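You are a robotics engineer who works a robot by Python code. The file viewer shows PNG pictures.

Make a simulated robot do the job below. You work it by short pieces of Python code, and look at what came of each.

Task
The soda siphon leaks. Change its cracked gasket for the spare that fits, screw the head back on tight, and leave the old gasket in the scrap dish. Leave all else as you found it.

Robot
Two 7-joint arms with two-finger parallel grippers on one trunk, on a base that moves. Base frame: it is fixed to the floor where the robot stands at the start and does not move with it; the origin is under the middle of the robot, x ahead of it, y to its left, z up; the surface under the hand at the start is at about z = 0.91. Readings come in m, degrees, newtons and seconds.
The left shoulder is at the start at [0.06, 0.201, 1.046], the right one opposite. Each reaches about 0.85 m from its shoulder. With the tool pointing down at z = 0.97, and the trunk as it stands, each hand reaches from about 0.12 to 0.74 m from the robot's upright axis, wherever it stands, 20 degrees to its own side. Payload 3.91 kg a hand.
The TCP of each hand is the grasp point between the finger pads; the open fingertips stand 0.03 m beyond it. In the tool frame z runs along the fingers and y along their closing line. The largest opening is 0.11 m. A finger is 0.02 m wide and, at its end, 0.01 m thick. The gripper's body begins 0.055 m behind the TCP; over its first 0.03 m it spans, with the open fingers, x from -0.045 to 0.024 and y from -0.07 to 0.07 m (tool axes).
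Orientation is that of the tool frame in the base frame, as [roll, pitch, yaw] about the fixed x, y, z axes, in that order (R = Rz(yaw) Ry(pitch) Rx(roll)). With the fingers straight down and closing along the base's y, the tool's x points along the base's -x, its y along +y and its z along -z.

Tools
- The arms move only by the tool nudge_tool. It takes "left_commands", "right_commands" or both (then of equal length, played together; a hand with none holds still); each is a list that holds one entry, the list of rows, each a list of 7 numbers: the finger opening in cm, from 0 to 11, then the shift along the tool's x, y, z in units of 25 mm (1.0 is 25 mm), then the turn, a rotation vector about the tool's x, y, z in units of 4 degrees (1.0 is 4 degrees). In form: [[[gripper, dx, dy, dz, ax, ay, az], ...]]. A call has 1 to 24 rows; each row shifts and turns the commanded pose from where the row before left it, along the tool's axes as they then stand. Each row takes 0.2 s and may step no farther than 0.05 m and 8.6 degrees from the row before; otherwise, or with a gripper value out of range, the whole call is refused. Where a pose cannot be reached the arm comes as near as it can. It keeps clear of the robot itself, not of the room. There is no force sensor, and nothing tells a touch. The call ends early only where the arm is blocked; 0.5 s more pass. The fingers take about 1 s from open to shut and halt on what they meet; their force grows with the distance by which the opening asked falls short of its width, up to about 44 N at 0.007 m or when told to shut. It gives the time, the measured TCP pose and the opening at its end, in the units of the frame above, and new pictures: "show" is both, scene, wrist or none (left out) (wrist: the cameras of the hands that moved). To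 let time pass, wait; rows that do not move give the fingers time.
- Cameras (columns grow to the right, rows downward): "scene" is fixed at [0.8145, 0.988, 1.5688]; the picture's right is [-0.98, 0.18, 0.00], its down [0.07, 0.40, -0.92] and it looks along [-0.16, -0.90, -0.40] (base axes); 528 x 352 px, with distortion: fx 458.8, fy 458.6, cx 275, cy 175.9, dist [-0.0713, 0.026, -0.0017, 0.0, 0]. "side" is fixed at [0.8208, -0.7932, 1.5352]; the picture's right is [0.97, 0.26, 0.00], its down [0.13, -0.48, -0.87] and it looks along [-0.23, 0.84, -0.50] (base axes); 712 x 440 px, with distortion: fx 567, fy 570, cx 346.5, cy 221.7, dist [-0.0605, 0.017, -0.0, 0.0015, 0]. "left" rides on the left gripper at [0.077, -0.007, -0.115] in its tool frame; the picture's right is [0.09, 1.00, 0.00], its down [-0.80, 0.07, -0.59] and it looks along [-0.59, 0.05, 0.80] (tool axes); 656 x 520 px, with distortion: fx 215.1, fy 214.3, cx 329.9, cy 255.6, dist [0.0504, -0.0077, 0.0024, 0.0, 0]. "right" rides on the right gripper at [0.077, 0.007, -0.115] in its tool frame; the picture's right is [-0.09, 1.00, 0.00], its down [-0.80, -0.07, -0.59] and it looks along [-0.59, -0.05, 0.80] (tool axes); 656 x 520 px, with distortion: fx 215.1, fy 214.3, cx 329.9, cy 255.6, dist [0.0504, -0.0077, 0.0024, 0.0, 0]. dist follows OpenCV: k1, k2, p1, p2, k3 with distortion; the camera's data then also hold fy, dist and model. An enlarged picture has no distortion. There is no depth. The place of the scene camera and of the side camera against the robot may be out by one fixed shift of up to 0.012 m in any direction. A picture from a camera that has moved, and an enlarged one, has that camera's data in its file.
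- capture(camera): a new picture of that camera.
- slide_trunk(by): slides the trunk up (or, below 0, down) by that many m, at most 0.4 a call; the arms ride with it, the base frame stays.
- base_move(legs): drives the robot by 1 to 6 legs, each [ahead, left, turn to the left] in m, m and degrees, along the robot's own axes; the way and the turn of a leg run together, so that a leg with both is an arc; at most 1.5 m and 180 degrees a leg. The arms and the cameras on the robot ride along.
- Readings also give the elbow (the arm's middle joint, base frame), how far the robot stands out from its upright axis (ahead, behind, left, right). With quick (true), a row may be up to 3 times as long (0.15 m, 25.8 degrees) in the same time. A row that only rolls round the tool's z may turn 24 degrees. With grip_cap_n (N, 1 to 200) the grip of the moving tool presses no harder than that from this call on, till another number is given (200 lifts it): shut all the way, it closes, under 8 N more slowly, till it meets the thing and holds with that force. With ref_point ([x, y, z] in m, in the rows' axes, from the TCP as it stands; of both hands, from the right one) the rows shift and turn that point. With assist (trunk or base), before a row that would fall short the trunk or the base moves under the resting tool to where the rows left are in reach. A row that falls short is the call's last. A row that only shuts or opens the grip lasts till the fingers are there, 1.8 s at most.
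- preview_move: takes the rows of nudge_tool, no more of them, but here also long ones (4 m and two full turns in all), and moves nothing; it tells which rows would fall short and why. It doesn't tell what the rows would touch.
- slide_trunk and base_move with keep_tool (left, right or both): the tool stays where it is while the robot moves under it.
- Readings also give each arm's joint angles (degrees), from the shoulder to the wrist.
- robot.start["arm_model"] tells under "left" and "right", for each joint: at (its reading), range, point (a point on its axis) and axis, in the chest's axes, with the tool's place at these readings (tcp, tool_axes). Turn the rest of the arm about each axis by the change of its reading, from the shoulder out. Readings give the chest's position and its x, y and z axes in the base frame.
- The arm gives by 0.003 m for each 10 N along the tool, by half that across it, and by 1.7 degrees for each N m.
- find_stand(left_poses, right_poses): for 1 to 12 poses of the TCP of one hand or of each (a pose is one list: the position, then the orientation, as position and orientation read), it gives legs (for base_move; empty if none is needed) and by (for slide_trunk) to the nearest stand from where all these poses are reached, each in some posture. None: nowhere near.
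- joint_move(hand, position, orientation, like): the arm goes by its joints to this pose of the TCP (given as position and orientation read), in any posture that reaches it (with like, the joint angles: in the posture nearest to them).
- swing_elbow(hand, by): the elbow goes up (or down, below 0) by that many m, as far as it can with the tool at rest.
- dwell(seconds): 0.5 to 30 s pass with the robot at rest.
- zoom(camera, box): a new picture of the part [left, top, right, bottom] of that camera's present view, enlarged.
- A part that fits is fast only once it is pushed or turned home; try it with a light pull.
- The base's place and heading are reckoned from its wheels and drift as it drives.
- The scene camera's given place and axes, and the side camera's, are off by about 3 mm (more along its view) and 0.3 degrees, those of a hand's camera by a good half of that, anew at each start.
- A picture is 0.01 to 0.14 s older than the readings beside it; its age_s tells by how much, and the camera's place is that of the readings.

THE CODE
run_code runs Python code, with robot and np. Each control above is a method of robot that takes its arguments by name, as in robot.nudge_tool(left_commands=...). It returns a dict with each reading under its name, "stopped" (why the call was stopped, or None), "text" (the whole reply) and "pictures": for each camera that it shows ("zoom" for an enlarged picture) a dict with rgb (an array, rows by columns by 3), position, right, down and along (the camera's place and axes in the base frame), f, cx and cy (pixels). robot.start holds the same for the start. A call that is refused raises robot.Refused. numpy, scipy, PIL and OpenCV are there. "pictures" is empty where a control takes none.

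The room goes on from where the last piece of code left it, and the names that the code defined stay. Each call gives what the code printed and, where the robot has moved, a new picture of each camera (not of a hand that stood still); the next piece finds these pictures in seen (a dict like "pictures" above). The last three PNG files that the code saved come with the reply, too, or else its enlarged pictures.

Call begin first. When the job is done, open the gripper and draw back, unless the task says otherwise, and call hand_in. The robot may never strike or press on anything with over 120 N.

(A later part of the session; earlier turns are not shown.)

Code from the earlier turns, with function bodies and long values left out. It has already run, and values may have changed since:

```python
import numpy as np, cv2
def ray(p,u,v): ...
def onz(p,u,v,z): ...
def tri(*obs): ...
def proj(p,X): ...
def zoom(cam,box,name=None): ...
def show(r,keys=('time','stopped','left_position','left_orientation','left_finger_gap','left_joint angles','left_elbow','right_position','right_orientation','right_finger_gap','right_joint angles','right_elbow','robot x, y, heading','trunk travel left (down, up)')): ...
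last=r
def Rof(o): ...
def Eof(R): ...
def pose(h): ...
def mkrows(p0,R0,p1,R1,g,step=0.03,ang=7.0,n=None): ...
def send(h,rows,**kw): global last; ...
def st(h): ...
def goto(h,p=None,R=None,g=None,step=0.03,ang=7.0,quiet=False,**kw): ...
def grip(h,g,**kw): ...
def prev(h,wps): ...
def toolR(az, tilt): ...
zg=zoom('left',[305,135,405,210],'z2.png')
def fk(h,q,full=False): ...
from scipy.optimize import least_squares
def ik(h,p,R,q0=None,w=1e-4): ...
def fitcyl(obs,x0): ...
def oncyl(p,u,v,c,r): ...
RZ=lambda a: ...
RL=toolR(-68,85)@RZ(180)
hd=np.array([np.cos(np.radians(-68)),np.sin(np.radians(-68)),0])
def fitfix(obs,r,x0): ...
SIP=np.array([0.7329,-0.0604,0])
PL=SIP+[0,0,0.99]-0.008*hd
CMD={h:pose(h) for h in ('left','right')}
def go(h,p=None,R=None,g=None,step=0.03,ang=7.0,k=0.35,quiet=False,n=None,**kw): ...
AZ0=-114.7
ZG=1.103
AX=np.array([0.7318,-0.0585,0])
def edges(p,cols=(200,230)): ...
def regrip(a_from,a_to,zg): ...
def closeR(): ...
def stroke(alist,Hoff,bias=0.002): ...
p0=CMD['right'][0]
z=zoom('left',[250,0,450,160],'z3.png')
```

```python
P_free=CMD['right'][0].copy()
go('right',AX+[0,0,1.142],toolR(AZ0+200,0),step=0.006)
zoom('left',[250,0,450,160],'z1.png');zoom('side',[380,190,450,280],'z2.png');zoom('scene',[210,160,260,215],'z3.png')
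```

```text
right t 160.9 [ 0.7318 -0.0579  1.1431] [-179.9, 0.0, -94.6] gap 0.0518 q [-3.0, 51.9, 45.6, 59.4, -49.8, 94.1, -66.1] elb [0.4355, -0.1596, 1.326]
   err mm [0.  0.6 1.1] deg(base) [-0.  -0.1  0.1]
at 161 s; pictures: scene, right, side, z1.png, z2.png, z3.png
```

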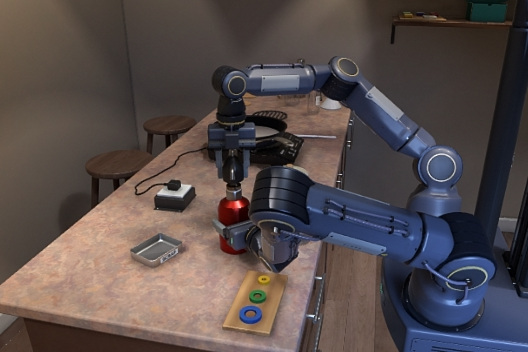

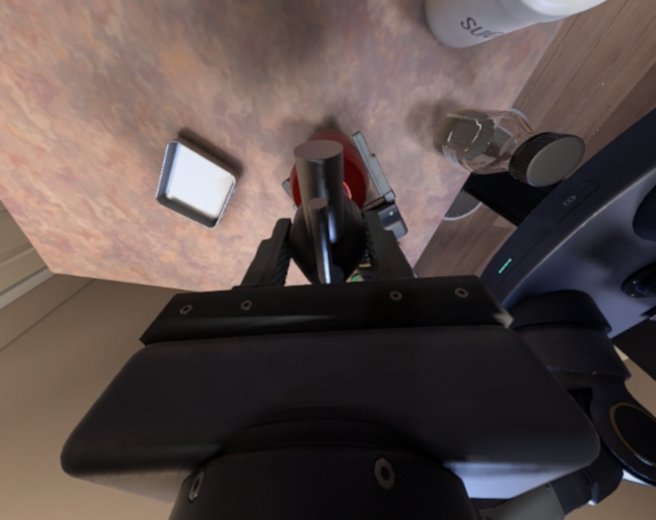

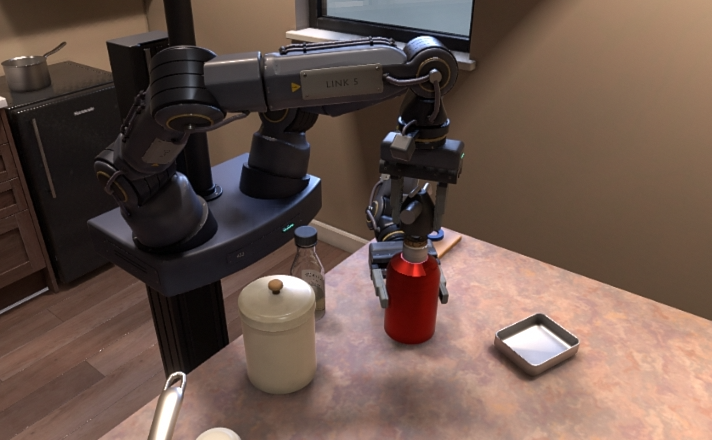

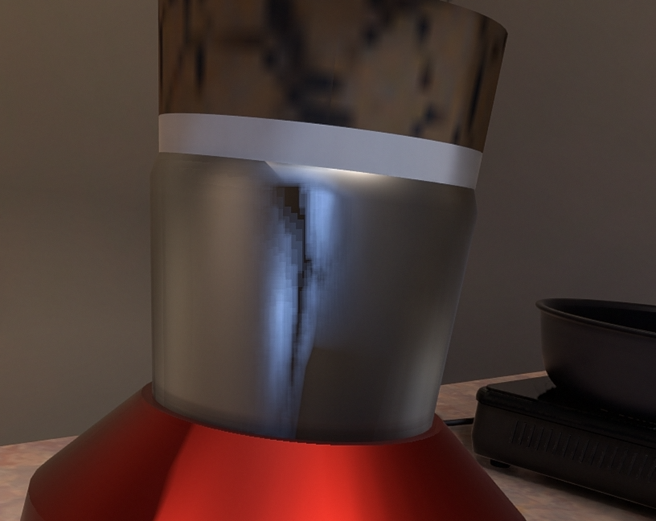

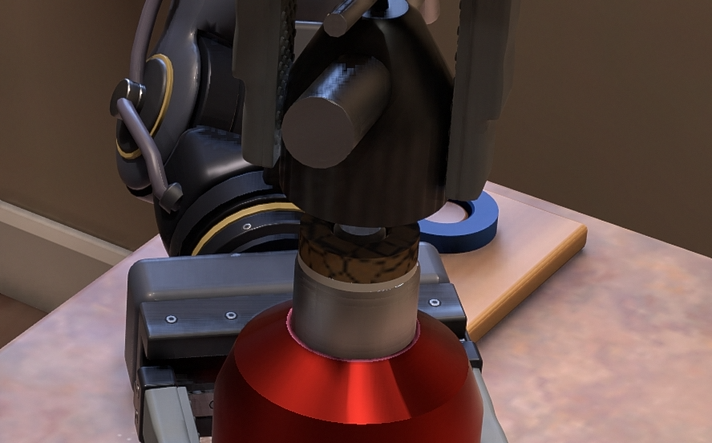

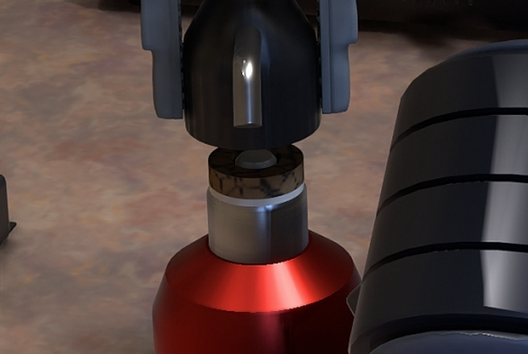

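```python
go('right',AX+[0,0,1.19],toolR(AZ0+200,0),step=0.015)
zoom('side',[395,220,435,265],'z1.png');zoom('scene',[218,175,250,205],'z2.png')
go('right',[0.70,-0.13,1.2],toolR(AZ0+200,0),step=0.02)
zT=zoom('right',[280,180,400,290],'z3.png')
```

```text
right t 162.3 [ 0.7317 -0.0574  1.1905] [-179.9, 0.0, -94.6] gap 0.0518 q [-6.7, 50.5, 45.3, 52.2, -48.8, 100.6, -68.6] elb [0.4367, -0.1447, 1.3377]
   err mm [-0.1  1.1  0.5] deg(base) [-0.  -0.1  0.1]
right t 163.6 [ 0.7002 -0.1295  1.1979] [-179.9, 0.0, -94.5] gap 0.0518 q [3.2, 44.6, 47.2, 56.6, -47.9, 100.6, -75.4] elb [0.3946, -0.1833, 1.3464]
   err mm [ 0.2  0.5 -2.1] deg(base) [-0.  -0.1  0.2]
at 164 s; pictures: scene, right, side, z1.png, z2.png, z3.png
```

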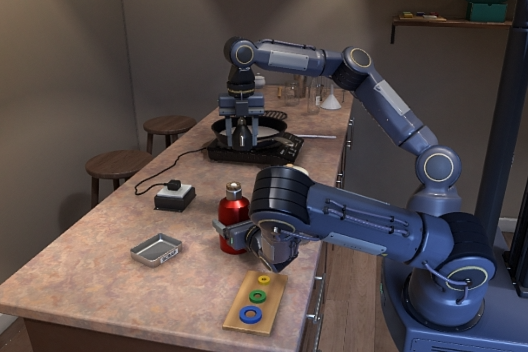

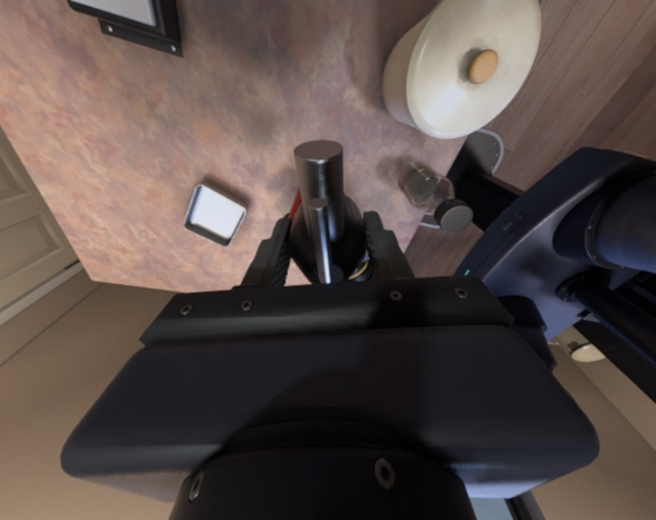

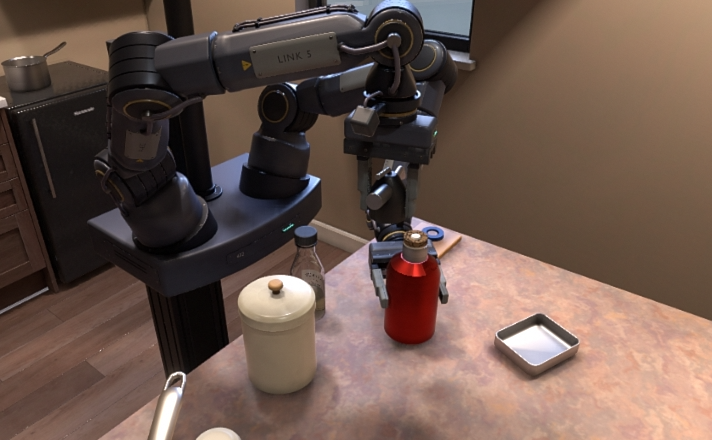

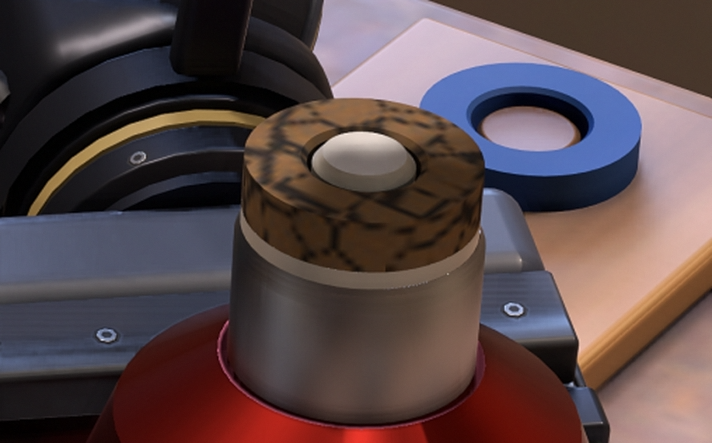

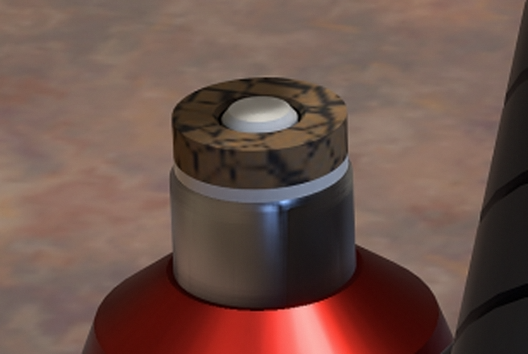

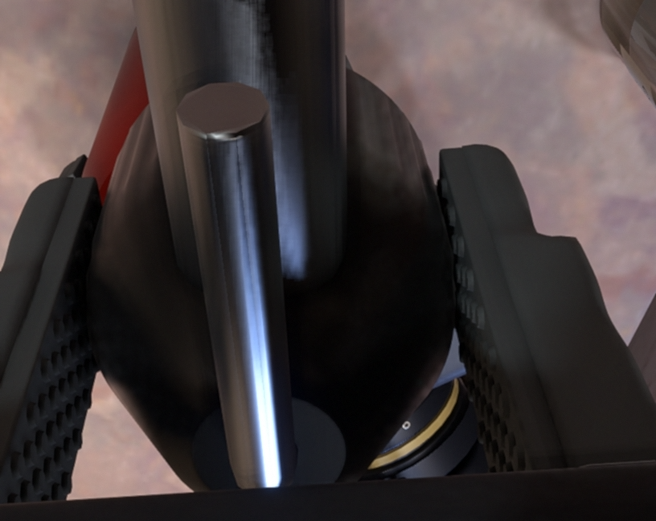

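```python
go('right',[0.66,-0.27,1.23],toolR(AZ0+200,0),step=0.025)
zs=zoom('side',[395,220,435,265],'z1.png');zc=zoom('scene',[218,175,250,205],'z2.png')
X,_=tri((zs,363,148),(zc,259,108));print('stub top',X,_)
def wid(p,u1,u2,v,X): 
    d=(X-p['position'])@p['along']; 
    o,a=ray(p,u1,v);o,b=ray(p,u2,v); return np.arccos(a@b)*np.linalg.norm(X-o)
print('old OD',wid(zs,244,485,160,X),wid(zc,172,347,114,X),'ID chamfer',wid(zs,304,425,160,X),'stub',wid(zs,311,416,160,X),wid(zc,221,298,114,X))
zl=zoom('left',[250,0,450,160])
for n,(u,v) in dict(neckbot=(322,442),necktop=(322,167),flangetop=(322,124)).items(): print(n,oncyl(zl,u,v,SIP,0.018))
print('gasket top',oncyl(zs,363,224,X,0.018),'gasket bottom',oncyl(zs,363,271,X,0.018),'neck top',oncyl(zs,363,288,X,0.018))
for n,(c,o,i) in dict(y=((162,266),(127,197),(149,177)),g=((316,277),(269,364),(293,340)),b=((470,289),(408,530),(438,502))).items():
    C=onz(zg,*c,0.93); print(n,C,'OD',np.linalg.norm(onz(zg,o[0],c[1],0.93)-onz(zg,o[1],c[1],0.93)),'ID chamfer',np.linalg.norm(onz(zg,i[0],c[1],0.93)-onz(zg,i[1],c[1],0.93)))
```

```text
right t 165.4 [ 0.6624 -0.2712  1.2313] [-179.9, 0.0, -94.6] gap 0.0518 q [13.1, 42.7, 46.6, 42.7, -50.7, 107.7, -96.5] elb [0.3631, -0.2151, 1.343]
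   err mm [ 2.4 -1.2  1.3] deg(base) [-0.  -0.1  0.1]
stub top [ 0.7298 -0.055   1.0871] [0.00017318386654865164, 0.000173183866548738]
old OD 0.0368185029645011 0.03694717838127227 ID chamfer 0.018487616991049425 stub 0.016043807022944282 0.01625785483061797
neckbot [ 0.724  -0.0448  1.0539]
necktop [ 0.7271 -0.0433  1.0783]
flangetop [ 0.7275 -0.0432  1.0814]
gasket top [ 0.7326 -0.0728  1.0846] gasket bottom [ 0.7331 -0.0727  1.0762] neck top [ 0.7333 -0.0727  1.0731]
y [0.6836 0.1194 0.93  ] OD 0.02690508041569569 ID chamfer 0.010762035107977765
g [0.7057 0.1748 0.93  ] OD 0.036678846037143734 ID chamfer 0.018146376459898778
b [0.7284 0.2306 0.93  ] OD 0.04733622970149832 ID chamfer 0.024832127350032776
at 165 s; pictures: scene, right, side, z1.png, z2.png
```

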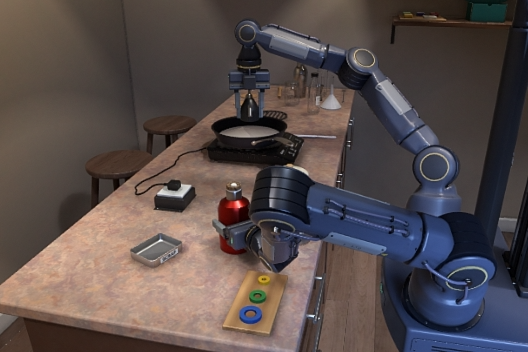

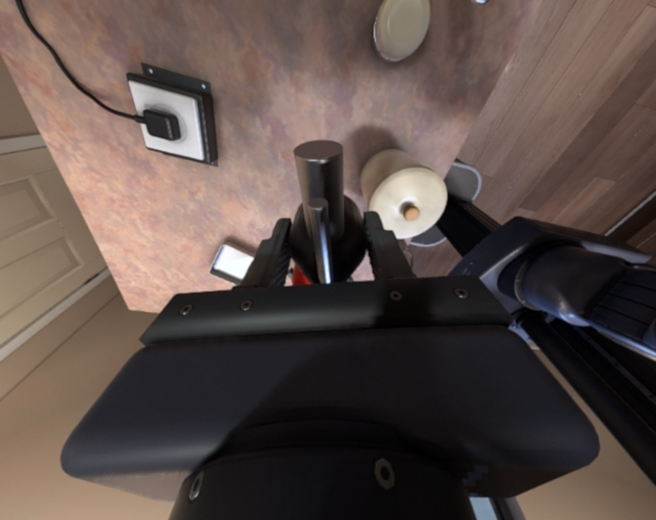

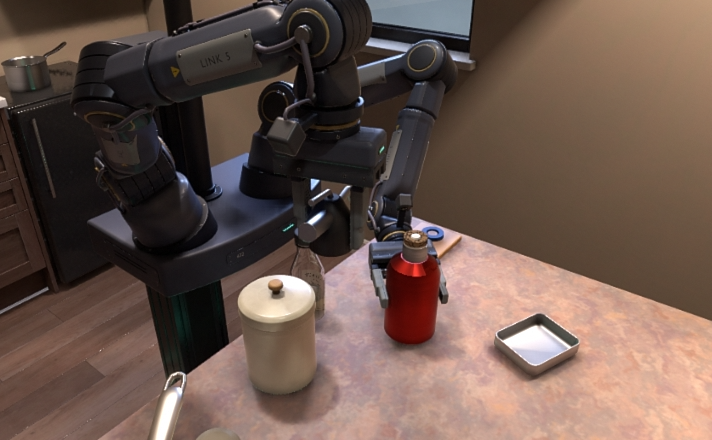

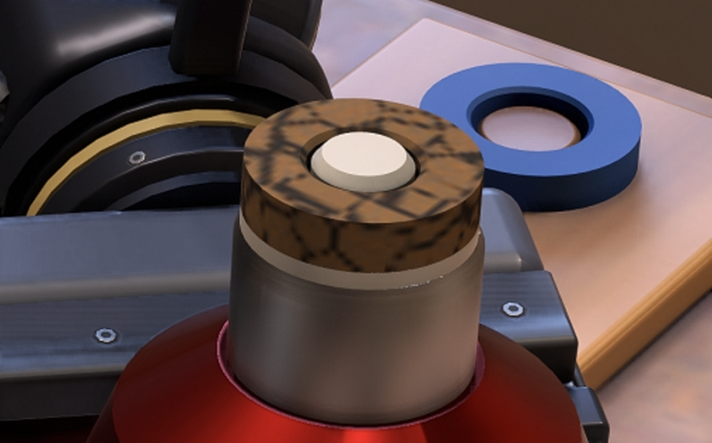

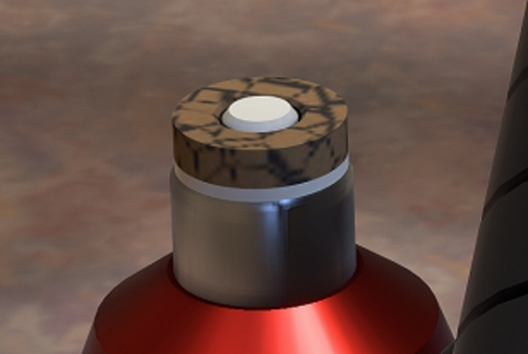

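```python
CMD['left']=(PL.copy(),RL.copy())
grip('left',9.0);grip('left',11)
zs2=zoom('side',[395,220,435,265],'z1.png')
go('left',PL-0.06*hd,RL,step=0.015)
go('left',PL-0.12*hd+[0,0,0.03],RL,step=0.02)
go('left',[0.68,0.12,1.13],toolR(-72,65)@RZ(180),step=0.025)
prev('left',[([0.67,0.12,1.18],toolR(-72,30)@RZ(180)),([0.67,0.12,1.18],toolR(-72,0)@RZ(180))])
```

```text
left t 166.9 [ 0.73   -0.0533  0.9886] [-179.7, -85.0, -68.6] gap 0.0898 q [9.6, 64.8, 22.6, 107.9, 142.0, 51.0, -26.1] elb [0.686, 0.3379, 1.2428]
left t 167.7 [ 0.7299 -0.0537  0.9896] [-179.9, -84.8, -68.4] gap 0.1099 q [9.7, 64.7, 22.6, 108.0, 142.0, 51.0, -26.0] elb [0.683, 0.3435, 1.244]
left t 169.1 [0.7068 0.0028 0.9894] [-180.0, -84.8, -68.2] gap 0.1099 q [16.1, 60.9, 21.5, 118.3, 137.8, 55.9, -27.6] elb [0.6815, 0.3796, 1.2533]
   err mm [-0.6  0.2 -0.6] deg(base) [ 0.2  0.1 -0.2]
left t 170.4 [0.6856 0.0582 1.0215] [-180.0, -84.8, -68.1] gap 0.1099 q [21.8, 51.3, 21.1, 129.1, 134.0, 57.7, -25.6] elb [0.659, 0.4236, 1.2906]
   err mm [ 0.6 -0.1  1.5] deg(base) [ 0.2  0.1 -0.1]
left t 172.1 [0.6793 0.1194 1.1303] [-179.6, -65.1, -72.2] gap 0.1099 q [32.5, 11.5, 35.8, 130.1, 94.3, 23.2, 37.6] elb [0.4809, 0.4821, 1.428]
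   err mm [-0.7 -0.6  0.3] deg(base) [-0.  -0.2  0.2]
every row is in reach
at 172 s; pictures: scene, left, side, z1.png
```

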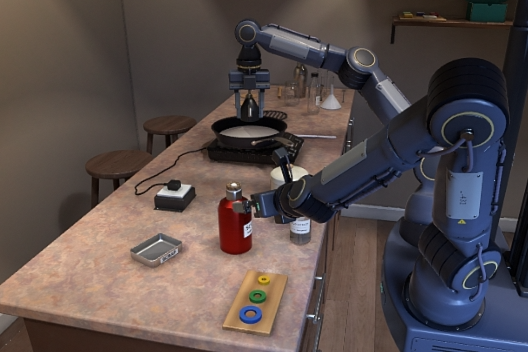

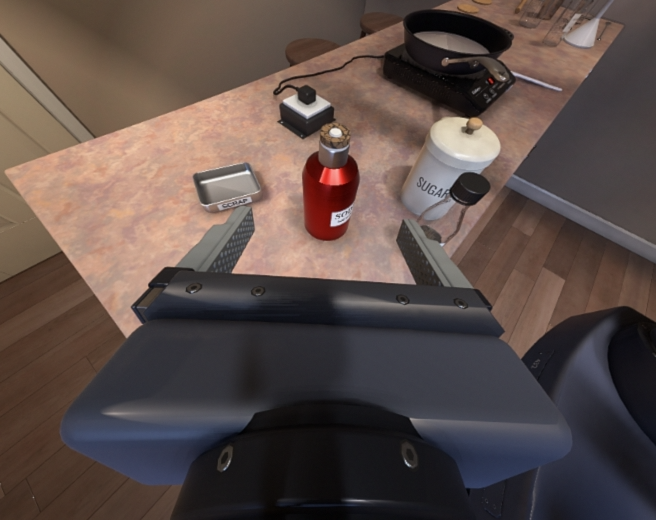

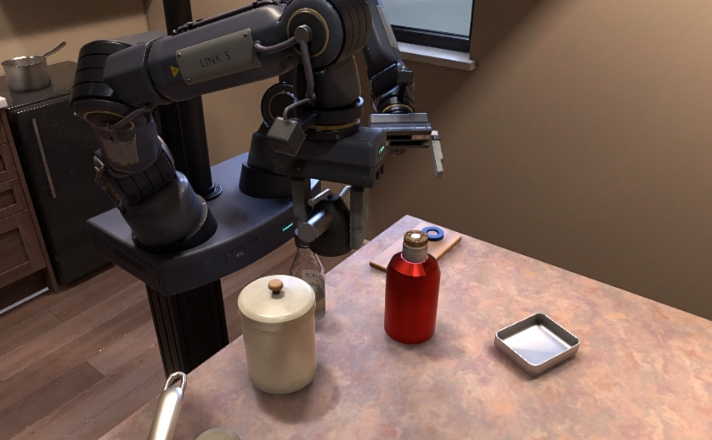

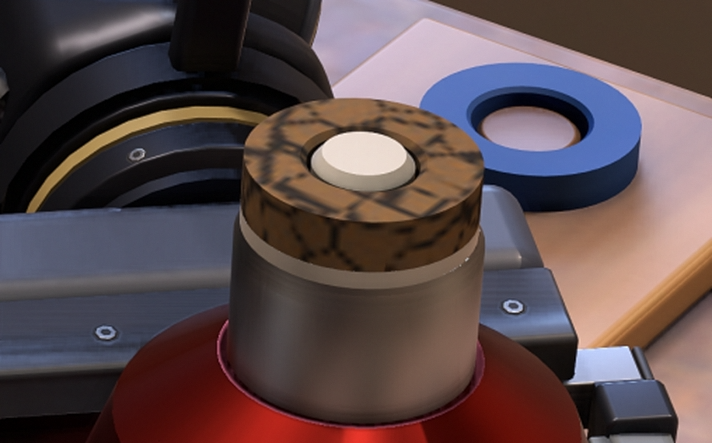

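```python
go('right',[0.60,-0.30,1.24],toolR(AZ0+200,0),step=0.025)
go('left',[0.67,0.12,1.18],toolR(-72,30)@RZ(180),step=0.025,ang=6)
go('left',[0.67,0.12,1.18],toolR(-72,0)@RZ(180),step=0.025,ang=6)
print(last['text'])
```

```text
right t 173.1 [ 0.5997 -0.3018  1.2394] [-179.8, 0.1, -94.5] gap 0.0518 q [24.5, 33.9, 48.4, 53.4, -45.5, 104.9, -99.8] elb [0.305, -0.2266, 1.366]
   err mm [-0.3 -1.8 -0.6] deg(base) [ 0.1 -0.2  0.2]
left t 174.9 [0.6714 0.1204 1.179 ] [-179.9, -30.1, -72.3] gap 0.1099 q [-0.4, 7.2, 21.3, 108.0, -8.4, 46.3, 153.0] elb [0.4538, 0.4594, 1.444]
   err mm [ 1.4  0.4 -1. ] deg(base) [-0.1 -0.1 -0.2]
left t 176.6 [0.6684 0.121  1.181 ] [-180.0, -0.1, -71.9] gap 0.1099 q [-13.3, 22.5, 19.3, 88.9, -24.5, 81.6, 169.1] elb [0.5142, 0.3929, 1.4303]
   err mm [-1.6  1.   1. ] deg(base) [-0.1 -0.   0.1]
time: 176.6
left_position: [0.6684, 0.121, 1.181]
left_orientation: [-180.0, -0.1, -71.9]
left_finger_gap: 0.1099
left_joint angles: [-13.3, 22.5, 19.3, 88.9, -24.5, 81.6, 169.1]
left_elbow: [0.5142, 0.3929, 1.4303]
right_position: [0.5994, -0.302, 1.2393]
right_orientation: [-179.9, 0.0, -94.6]
right_finger_gap: 0.0518
right_joint angles: [24.6, 33.7, 48.4, 53.7, -45.4, 104.9, -99.7]
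right_elbow: [0.3058, -0.2257, 1.3671]
left joints allow a turn about the tool's z of: [360.0, -10.0]
trunk travel left (down, up): [-0.57, 0.02]
robot x, y, heading: [0.2379, 0.2079, -22.9]
stands out: [0.593, 0.287, 0.355, 0.45]
chest position: [0.2382, 0.2052, 1.128]
chest axes: [[0.9214, -0.3887, -0.0021], [0.3887, 0.9214, 0.0006], [0.0017, -0.0014, 1.0]]
at 177 s; pictures: scene, right, left, side
```

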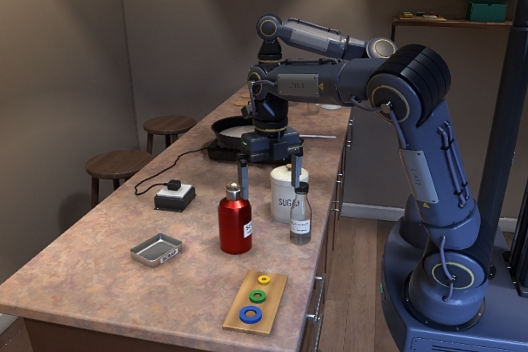

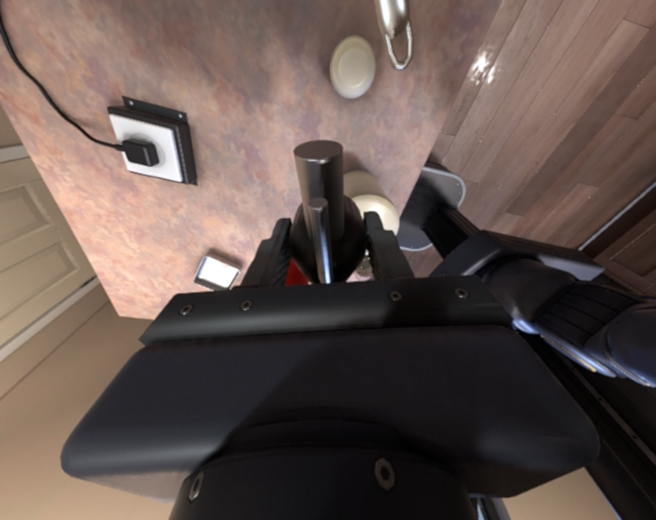

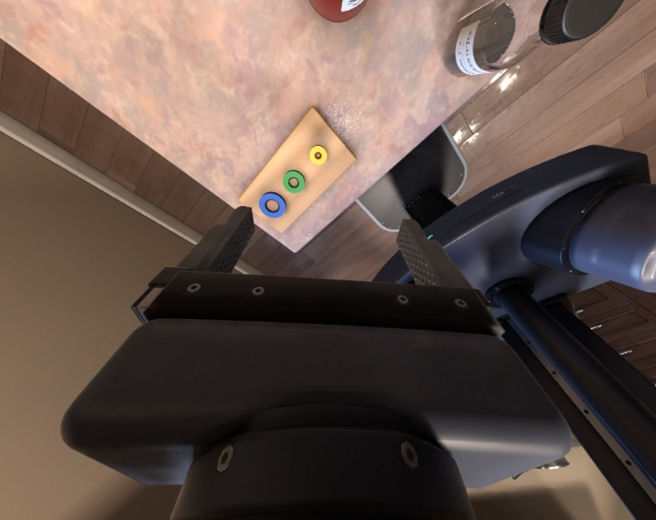

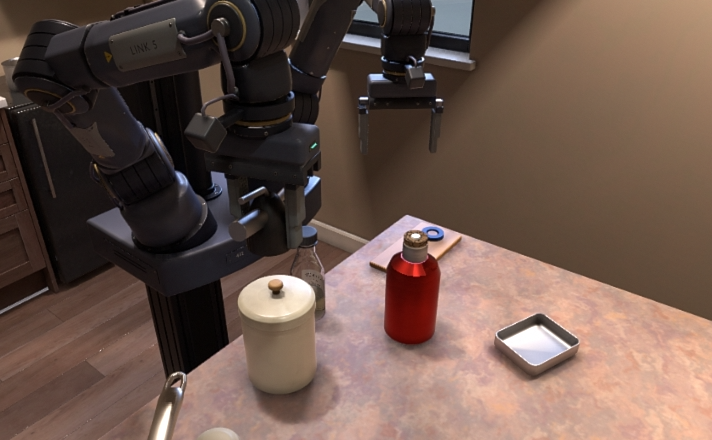

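```python
zV0=zoom('left',[240,100,370,240],'z3.png')
go('left',[0.70,0.05,1.17],toolR(30,0),ang=8.4,g=6.0,quiet=True)
go('left',SIP+[0,0,1.16],toolR(2,0),ang=8.4)
zV1=zoom('left',[280,150,380,240],'z1.png')
go('left',SIP+[0,0,1.16],toolR(-88,0),ang=8.4)
zV2=zoom('left',[280,150,380,240],'z2.png')
```

```text
left t 180.4 [ 0.7335 -0.0609  1.1611] [180.0, 0.1, -177.8] gap 0.0603 q [-21.9, 59.8, 33.0, 40.9, -43.0, 98.1, 67.4] elb [0.6052, 0.2195, 1.3243]
   err mm [ 0.6 -0.5  1.1] deg(base) [ 0.  -0.1  0.2]
left t 183.7 [ 0.7339 -0.0596  1.1596] [-180.0, 0.1, 91.9] gap 0.0603 q [-18.6, 61.8, 44.2, 41.4, -51.9, 100.7, -19.9] elb [0.6194, 0.2275, 1.3082]
   err mm [ 1.   0.8 -0.4] deg(base) [-0.1 -0.  -0.1]
at 184 s; pictures: scene, left, side, z3.png, z1.png, z2.png
```

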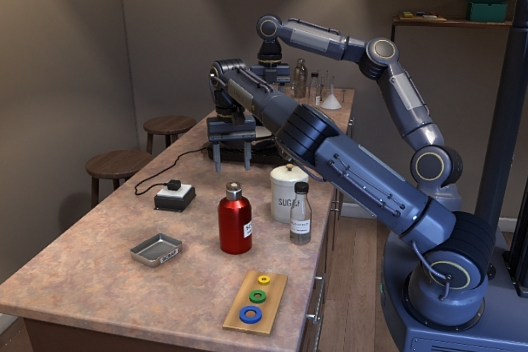

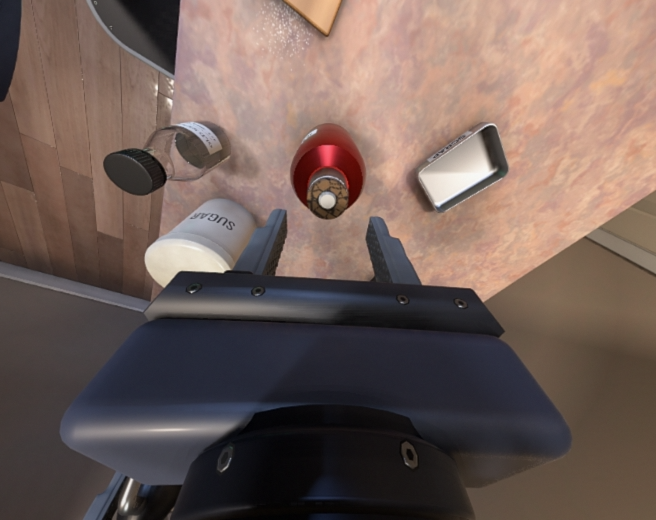

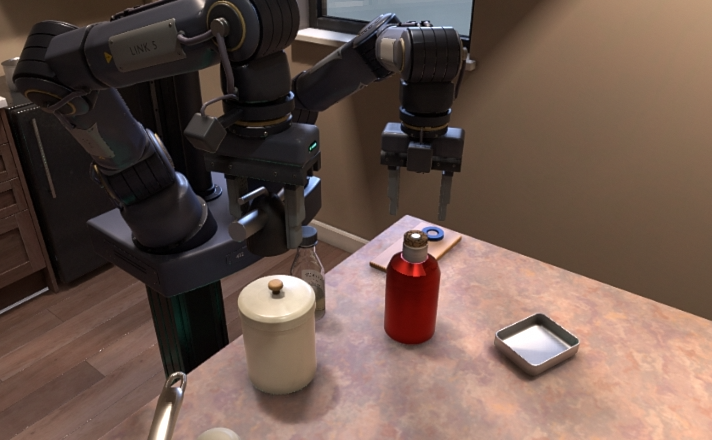

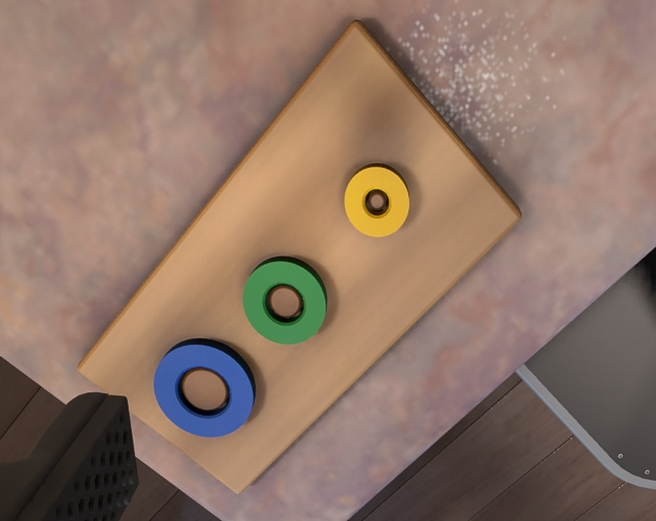

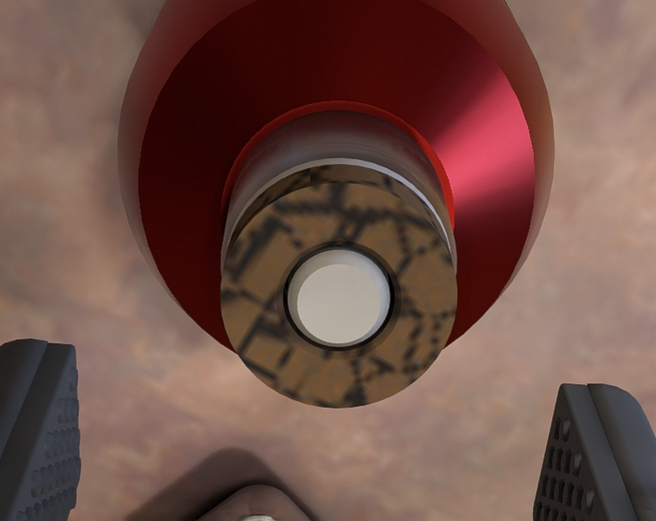

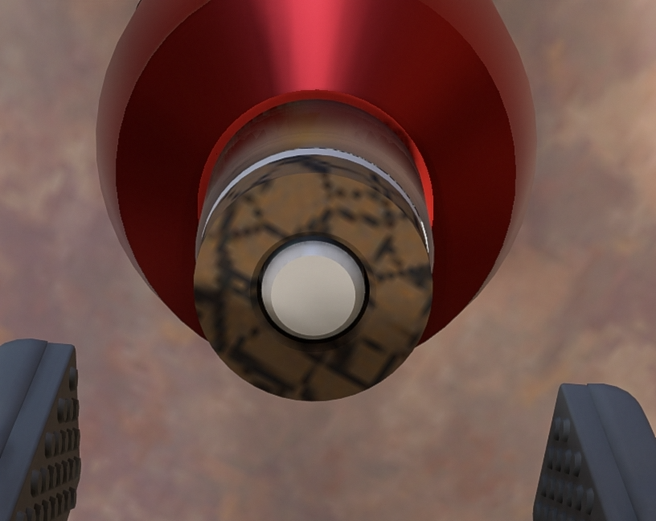

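```python
a=onz(zV1,339,304,1.093);b=onz(zV2,313,295,1.093);print(a,b,tri((zV1,339,304),(zV2,313,295)))
R1=toolR(2,0)[:2,:2];R2=toolR(-88,0)[:2,:2]
e=np.linalg.solve(R1-R2,(b-a)[:2]);print('e',e,'X',a[:2]+R1@e)
print('OD',np.linalg.norm(onz(zV2,194,285,1.090)-onz(zV2,434,285,1.090)))
NK=np.r_[a[:2]+R1@e,0]
go('left',NK+[0,0,1.128],toolR(-88,0),step=0.01,g=5.0)
zs=zoom('side',[390,210,440,265],'z1.png');zc=zoom('scene',[212,165,256,205],'z2.png');zw=zoom('left',[280,180,380,270],'z3.png')
```

```text
[ 0.7319 -0.0595  1.093 ] [ 0.7303 -0.0571  1.093 ] (array([ 0.7314, -0.0586,  1.0915]), [0.0013134574766286212, 0.0013134574766287311])
e [-0.0005  0.002 ] X [ 0.7323 -0.0575]
OD 0.036652487416988004
left t 185.0 [ 0.7328 -0.057   1.1279] [179.9, -0.2, 92.1] gap 0.0503 q [-15.7, 61.6, 43.6, 48.2, -51.6, 95.6, -17.6] elb [0.6242, 0.2377, 1.3031]
   err mm [ 0.5  0.5 -0.1] deg(base) [ 0.2 -0.1  0.1]
at 185 s; pictures: scene, left, side, z1.png, z2.png, z3.png
```

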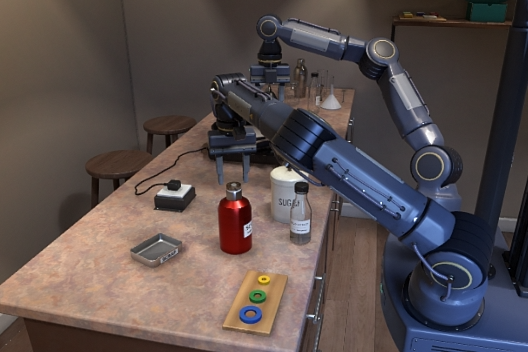

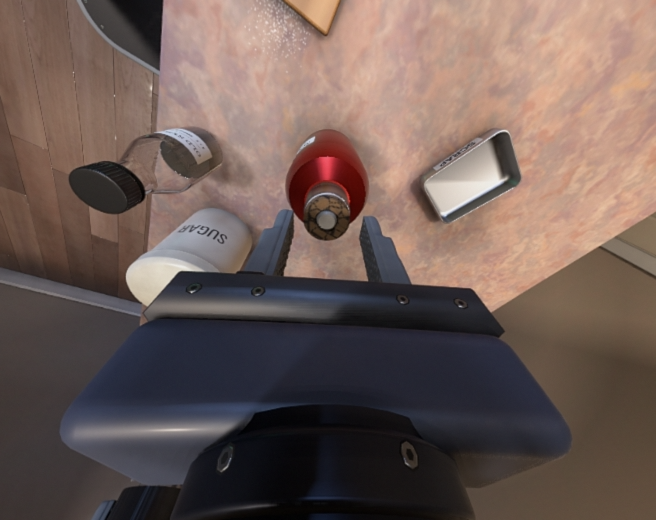

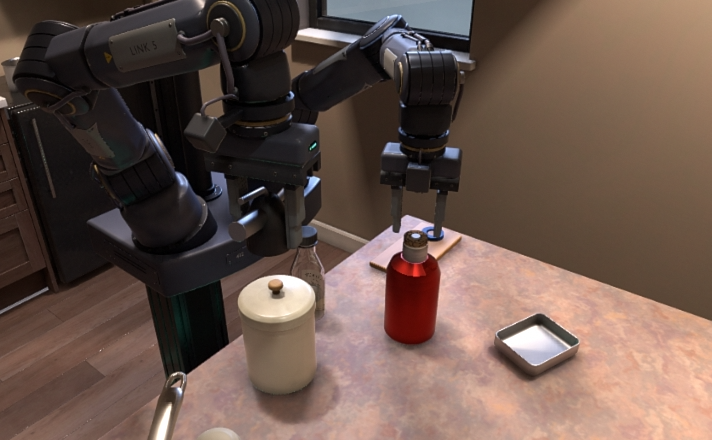

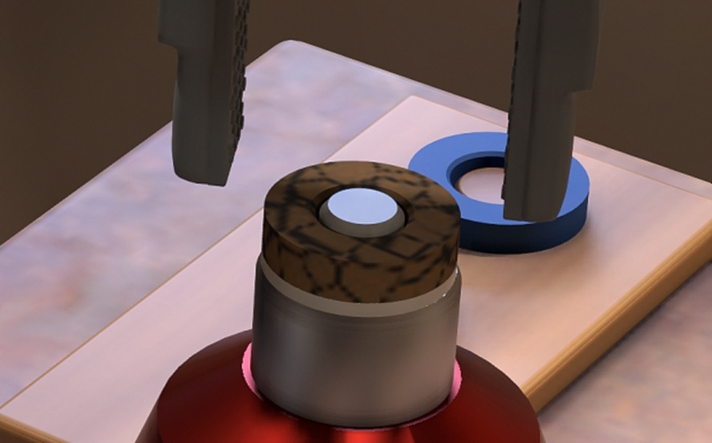

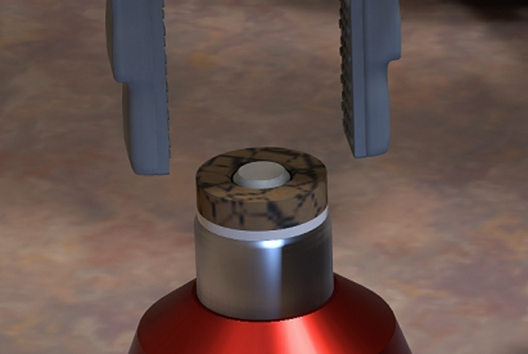

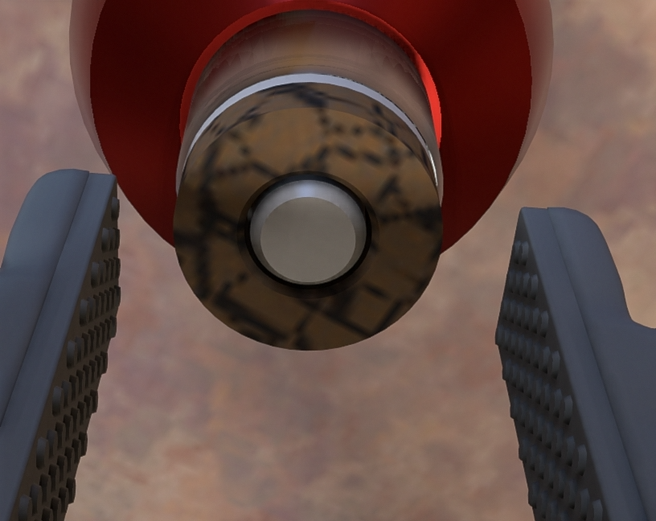

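```python
def tipfit(obs_s,obs_c,R,w=0.009):
    def f(X):
        xs=R[:,0]*w
        if xs[1]<0: xs=-xs
        return np.r_[proj(zs,X-xs)[0]-obs_s,proj(zc,X+xs)[0]-obs_c]
    s=least_squares(f,[0.73,-0.055,1.09]);return s.x,s.fun
T,res=tipfit([364.5,202.5],[261.5,165.5],pose('left')[1]);print('tips',T,res)
X,_=tri((zs,362,206),(zc,262,170));print('stub top',X,_)
for nm,v in (('top',254),('bot',302),('flange bot',316)): print(nm,oncyl(zs,362,v,X,0.0184))
for nm,v in (('top',202),('bot',230),('flange bot',240)): print(nm,oncyl(zc,262,v,X,0.0184))
P,R=pose('left')
mid=np.mean([onz(zw,u,v,P[2]-0.03) for u,v in [(117,175),(118,305),(522,208),(497,342)]],0);print('wrist mid',mid,'stub',onz(zw,308,240,1.092),'TCP',P)
```

```text
tips [ 0.7308 -0.055   1.0924] [-0.2169 -0.0658 -0.3324  0.0846]
stub top [ 0.7296 -0.0557  1.0866] [0.00015512418591618525, 0.00015512418591624987]
top [ 0.7326 -0.0738  1.0873]
bot [ 0.7333 -0.0737  1.0768]
flange bot [ 0.7335 -0.0737  1.0738]
top [ 0.7313 -0.0373  1.0853]
bot [ 0.7316 -0.0374  1.0766]
flange bot [ 0.7317 -0.0374  1.0735]
wrist mid [ 0.7313 -0.058   1.0979] stub [ 0.7303 -0.0582  1.092 ] TCP [ 0.7328 -0.057   1.1279]
at 185 s; pictures: none, as the robot has not moved
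```

```python
NK=np.array([0.7314,-0.0578,0])
go('left',NK+[0,0,1.114],toolR(-88,0),step=0.005,g=4.4)
zs=zoom('side',[390,210,440,265],'z1.png');zc=zoom('scene',[212,165,256,205],'z2.png');zw=zoom('left',[280,180,380,270],'z3.png')
```

```text
left t 186.2 [ 0.7309 -0.0591  1.1155] [-180.0, -0.3, 92.0] gap 0.0441 q [-15.1, 62.2, 43.1, 50.0, -51.7, 93.8, -16.9] elb [0.6284, 0.2401, 1.3017]
   err mm [-0.5 -1.3  1.5] deg(base) [ 0.3  0.  -0. ]
at 186 s; pictures: scene, left, side, z1.png, z2.png, z3.png
```

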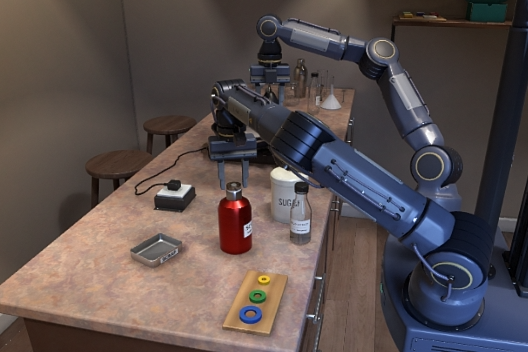

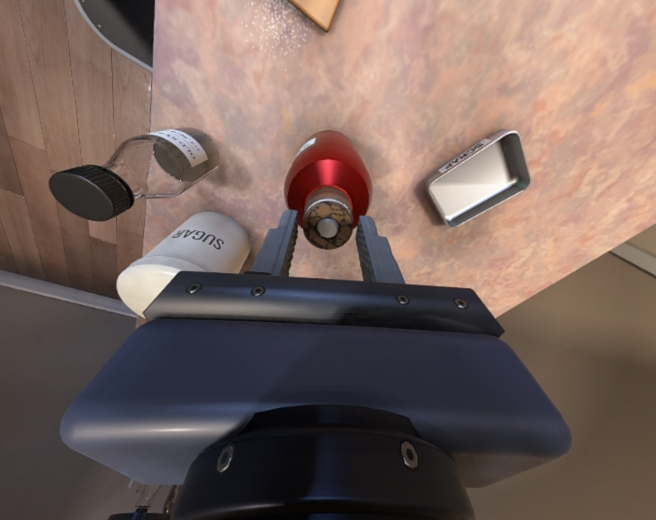

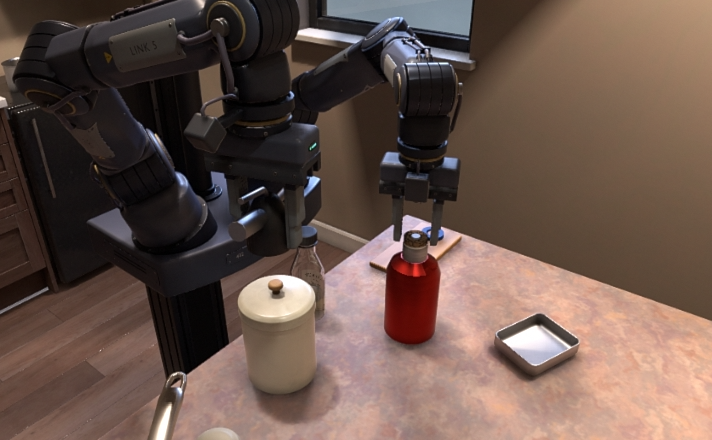

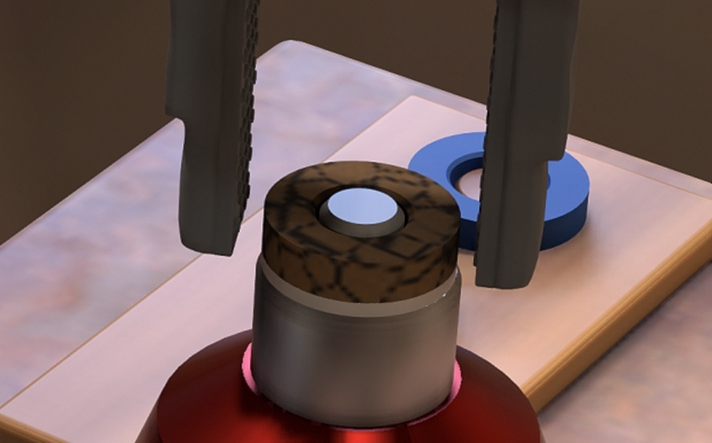

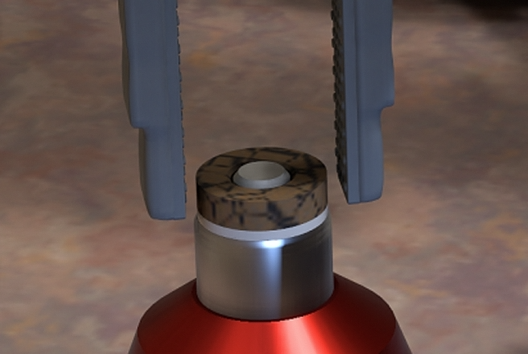

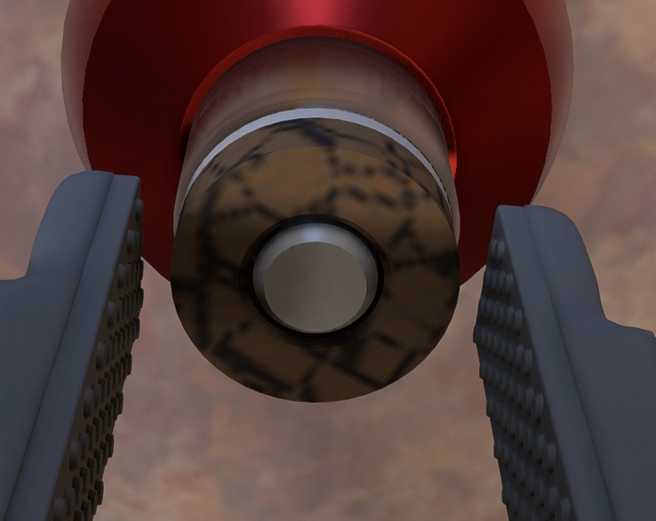

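```python
T,res=tipfit([(232+476)/2,(256+286)/2],[(186+347)/2,(218+203)/2],pose('left')[1]);print('tips',T,res)
grip('left',0,grip_cap_n=12)
zw0=zoom('left',[280,180,380,270])
P_seat=CMD['left'][0].copy()
go('left',CMD['left'][0]+[0,0,0.006],step=0.002)
zs=zoom('side',[390,210,440,265],'z1.png');zc=zoom('scene',[212,165,256,205],'z2.png');zw=zoom('left',[280,180,380,270],'z3.png')
```

```text
tips [ 0.7299 -0.056   1.0779] [-0.3718 -0.1115 -0.5686  0.1426]
left t 187.4 [ 0.7316 -0.0583  1.1145] [180.0, 0.2, 92.1] gap 0.0365 q [-14.4, 62.5, 44.9, 50.2, -53.0, 94.0, -16.4] elb [0.6295, 0.2422, 1.2984]
left t 188.5 [ 0.7316 -0.0593  1.1201] [180.0, 0.3, 92.1] gap 0.0365 q [-14.9, 62.4, 44.9, 49.2, -52.8, 94.8, -16.7] elb [0.628, 0.2372, 1.3012]
   err mm [ 0.4 -1.  -0.4] deg(base) [-0.4 -0.   0.1]
at 189 s; pictures: scene, left, side, z1.png, z2.png, z3.png
```

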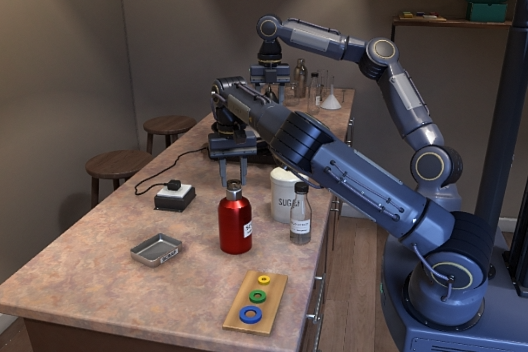

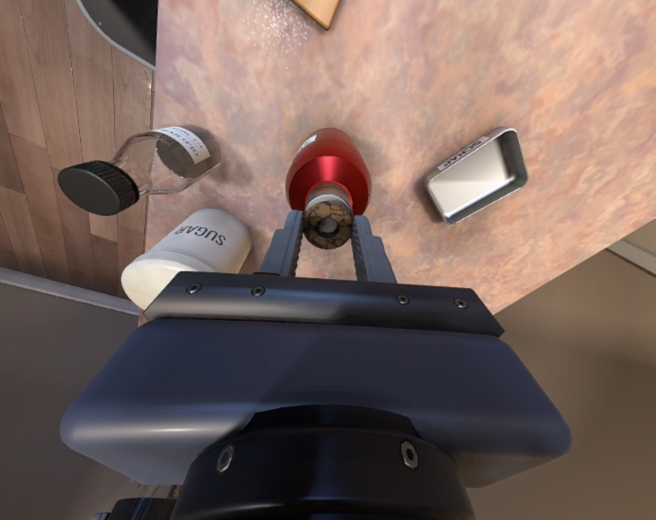

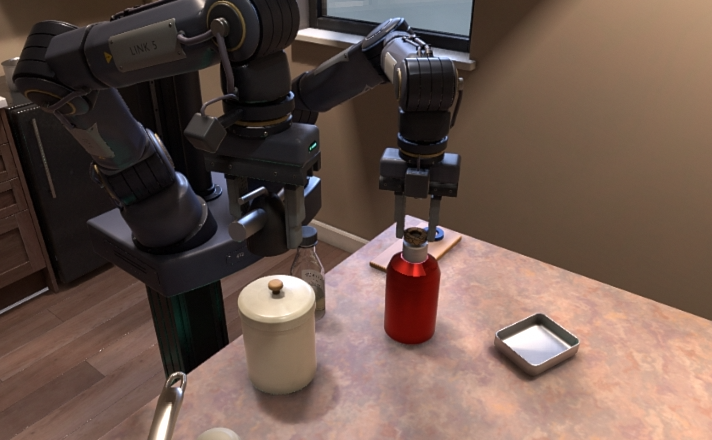

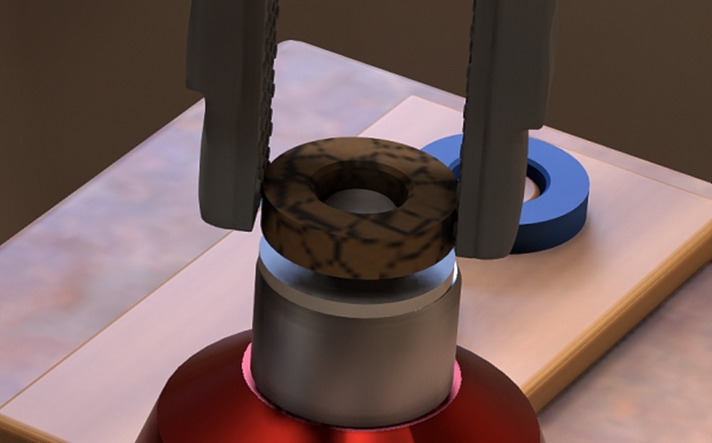

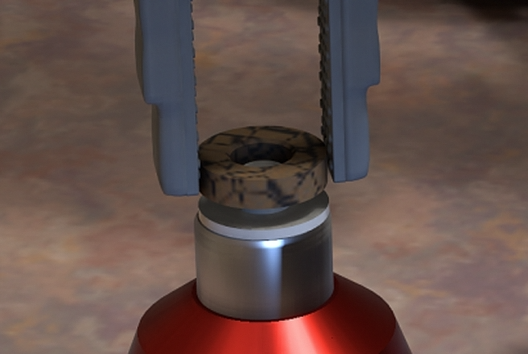

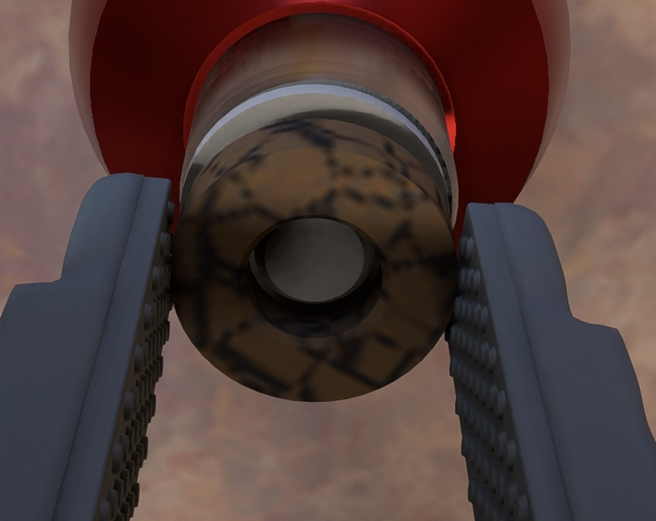

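```python
go('left',P_seat+[0,0,0.016],step=0.003)
zs_ref=zoom('side',[390,210,440,265],'z1.png');zc_ref=zoom('scene',[212,165,256,205]);zw_ref=zoom('left',[280,180,380,270],'z2.png')
go('left',P_seat+[0,0,0.05],step=0.01)
zd=zoom('left',[400,105,530,230],'z3.png')
zds=zoom('side',[480,300,600,390])
```

```text
left t 189.6 [ 0.7323 -0.0575  1.1293] [180.0, 0.2, 92.1] gap 0.0365 q [-15.5, 62.0, 44.8, 47.9, -52.5, 96.0, -17.2] elb [0.6269, 0.2381, 1.302]
   err mm [ 1.1  0.8 -1.2] deg(base) [-0.2 -0.   0.1]
left t 190.9 [ 0.73   -0.0575  1.1651] [180.0, 0.2, 92.1] gap 0.0365 q [-18.4, 60.9, 44.5, 42.6, -51.7, 100.6, -19.2] elb [0.616, 0.2336, 1.3116]
   err mm [-1.2  0.8  0.6] deg(base) [-0.1 -0.   0. ]
at 191 s; pictures: scene, left, side, z1.png, z2.png, z3.png
```

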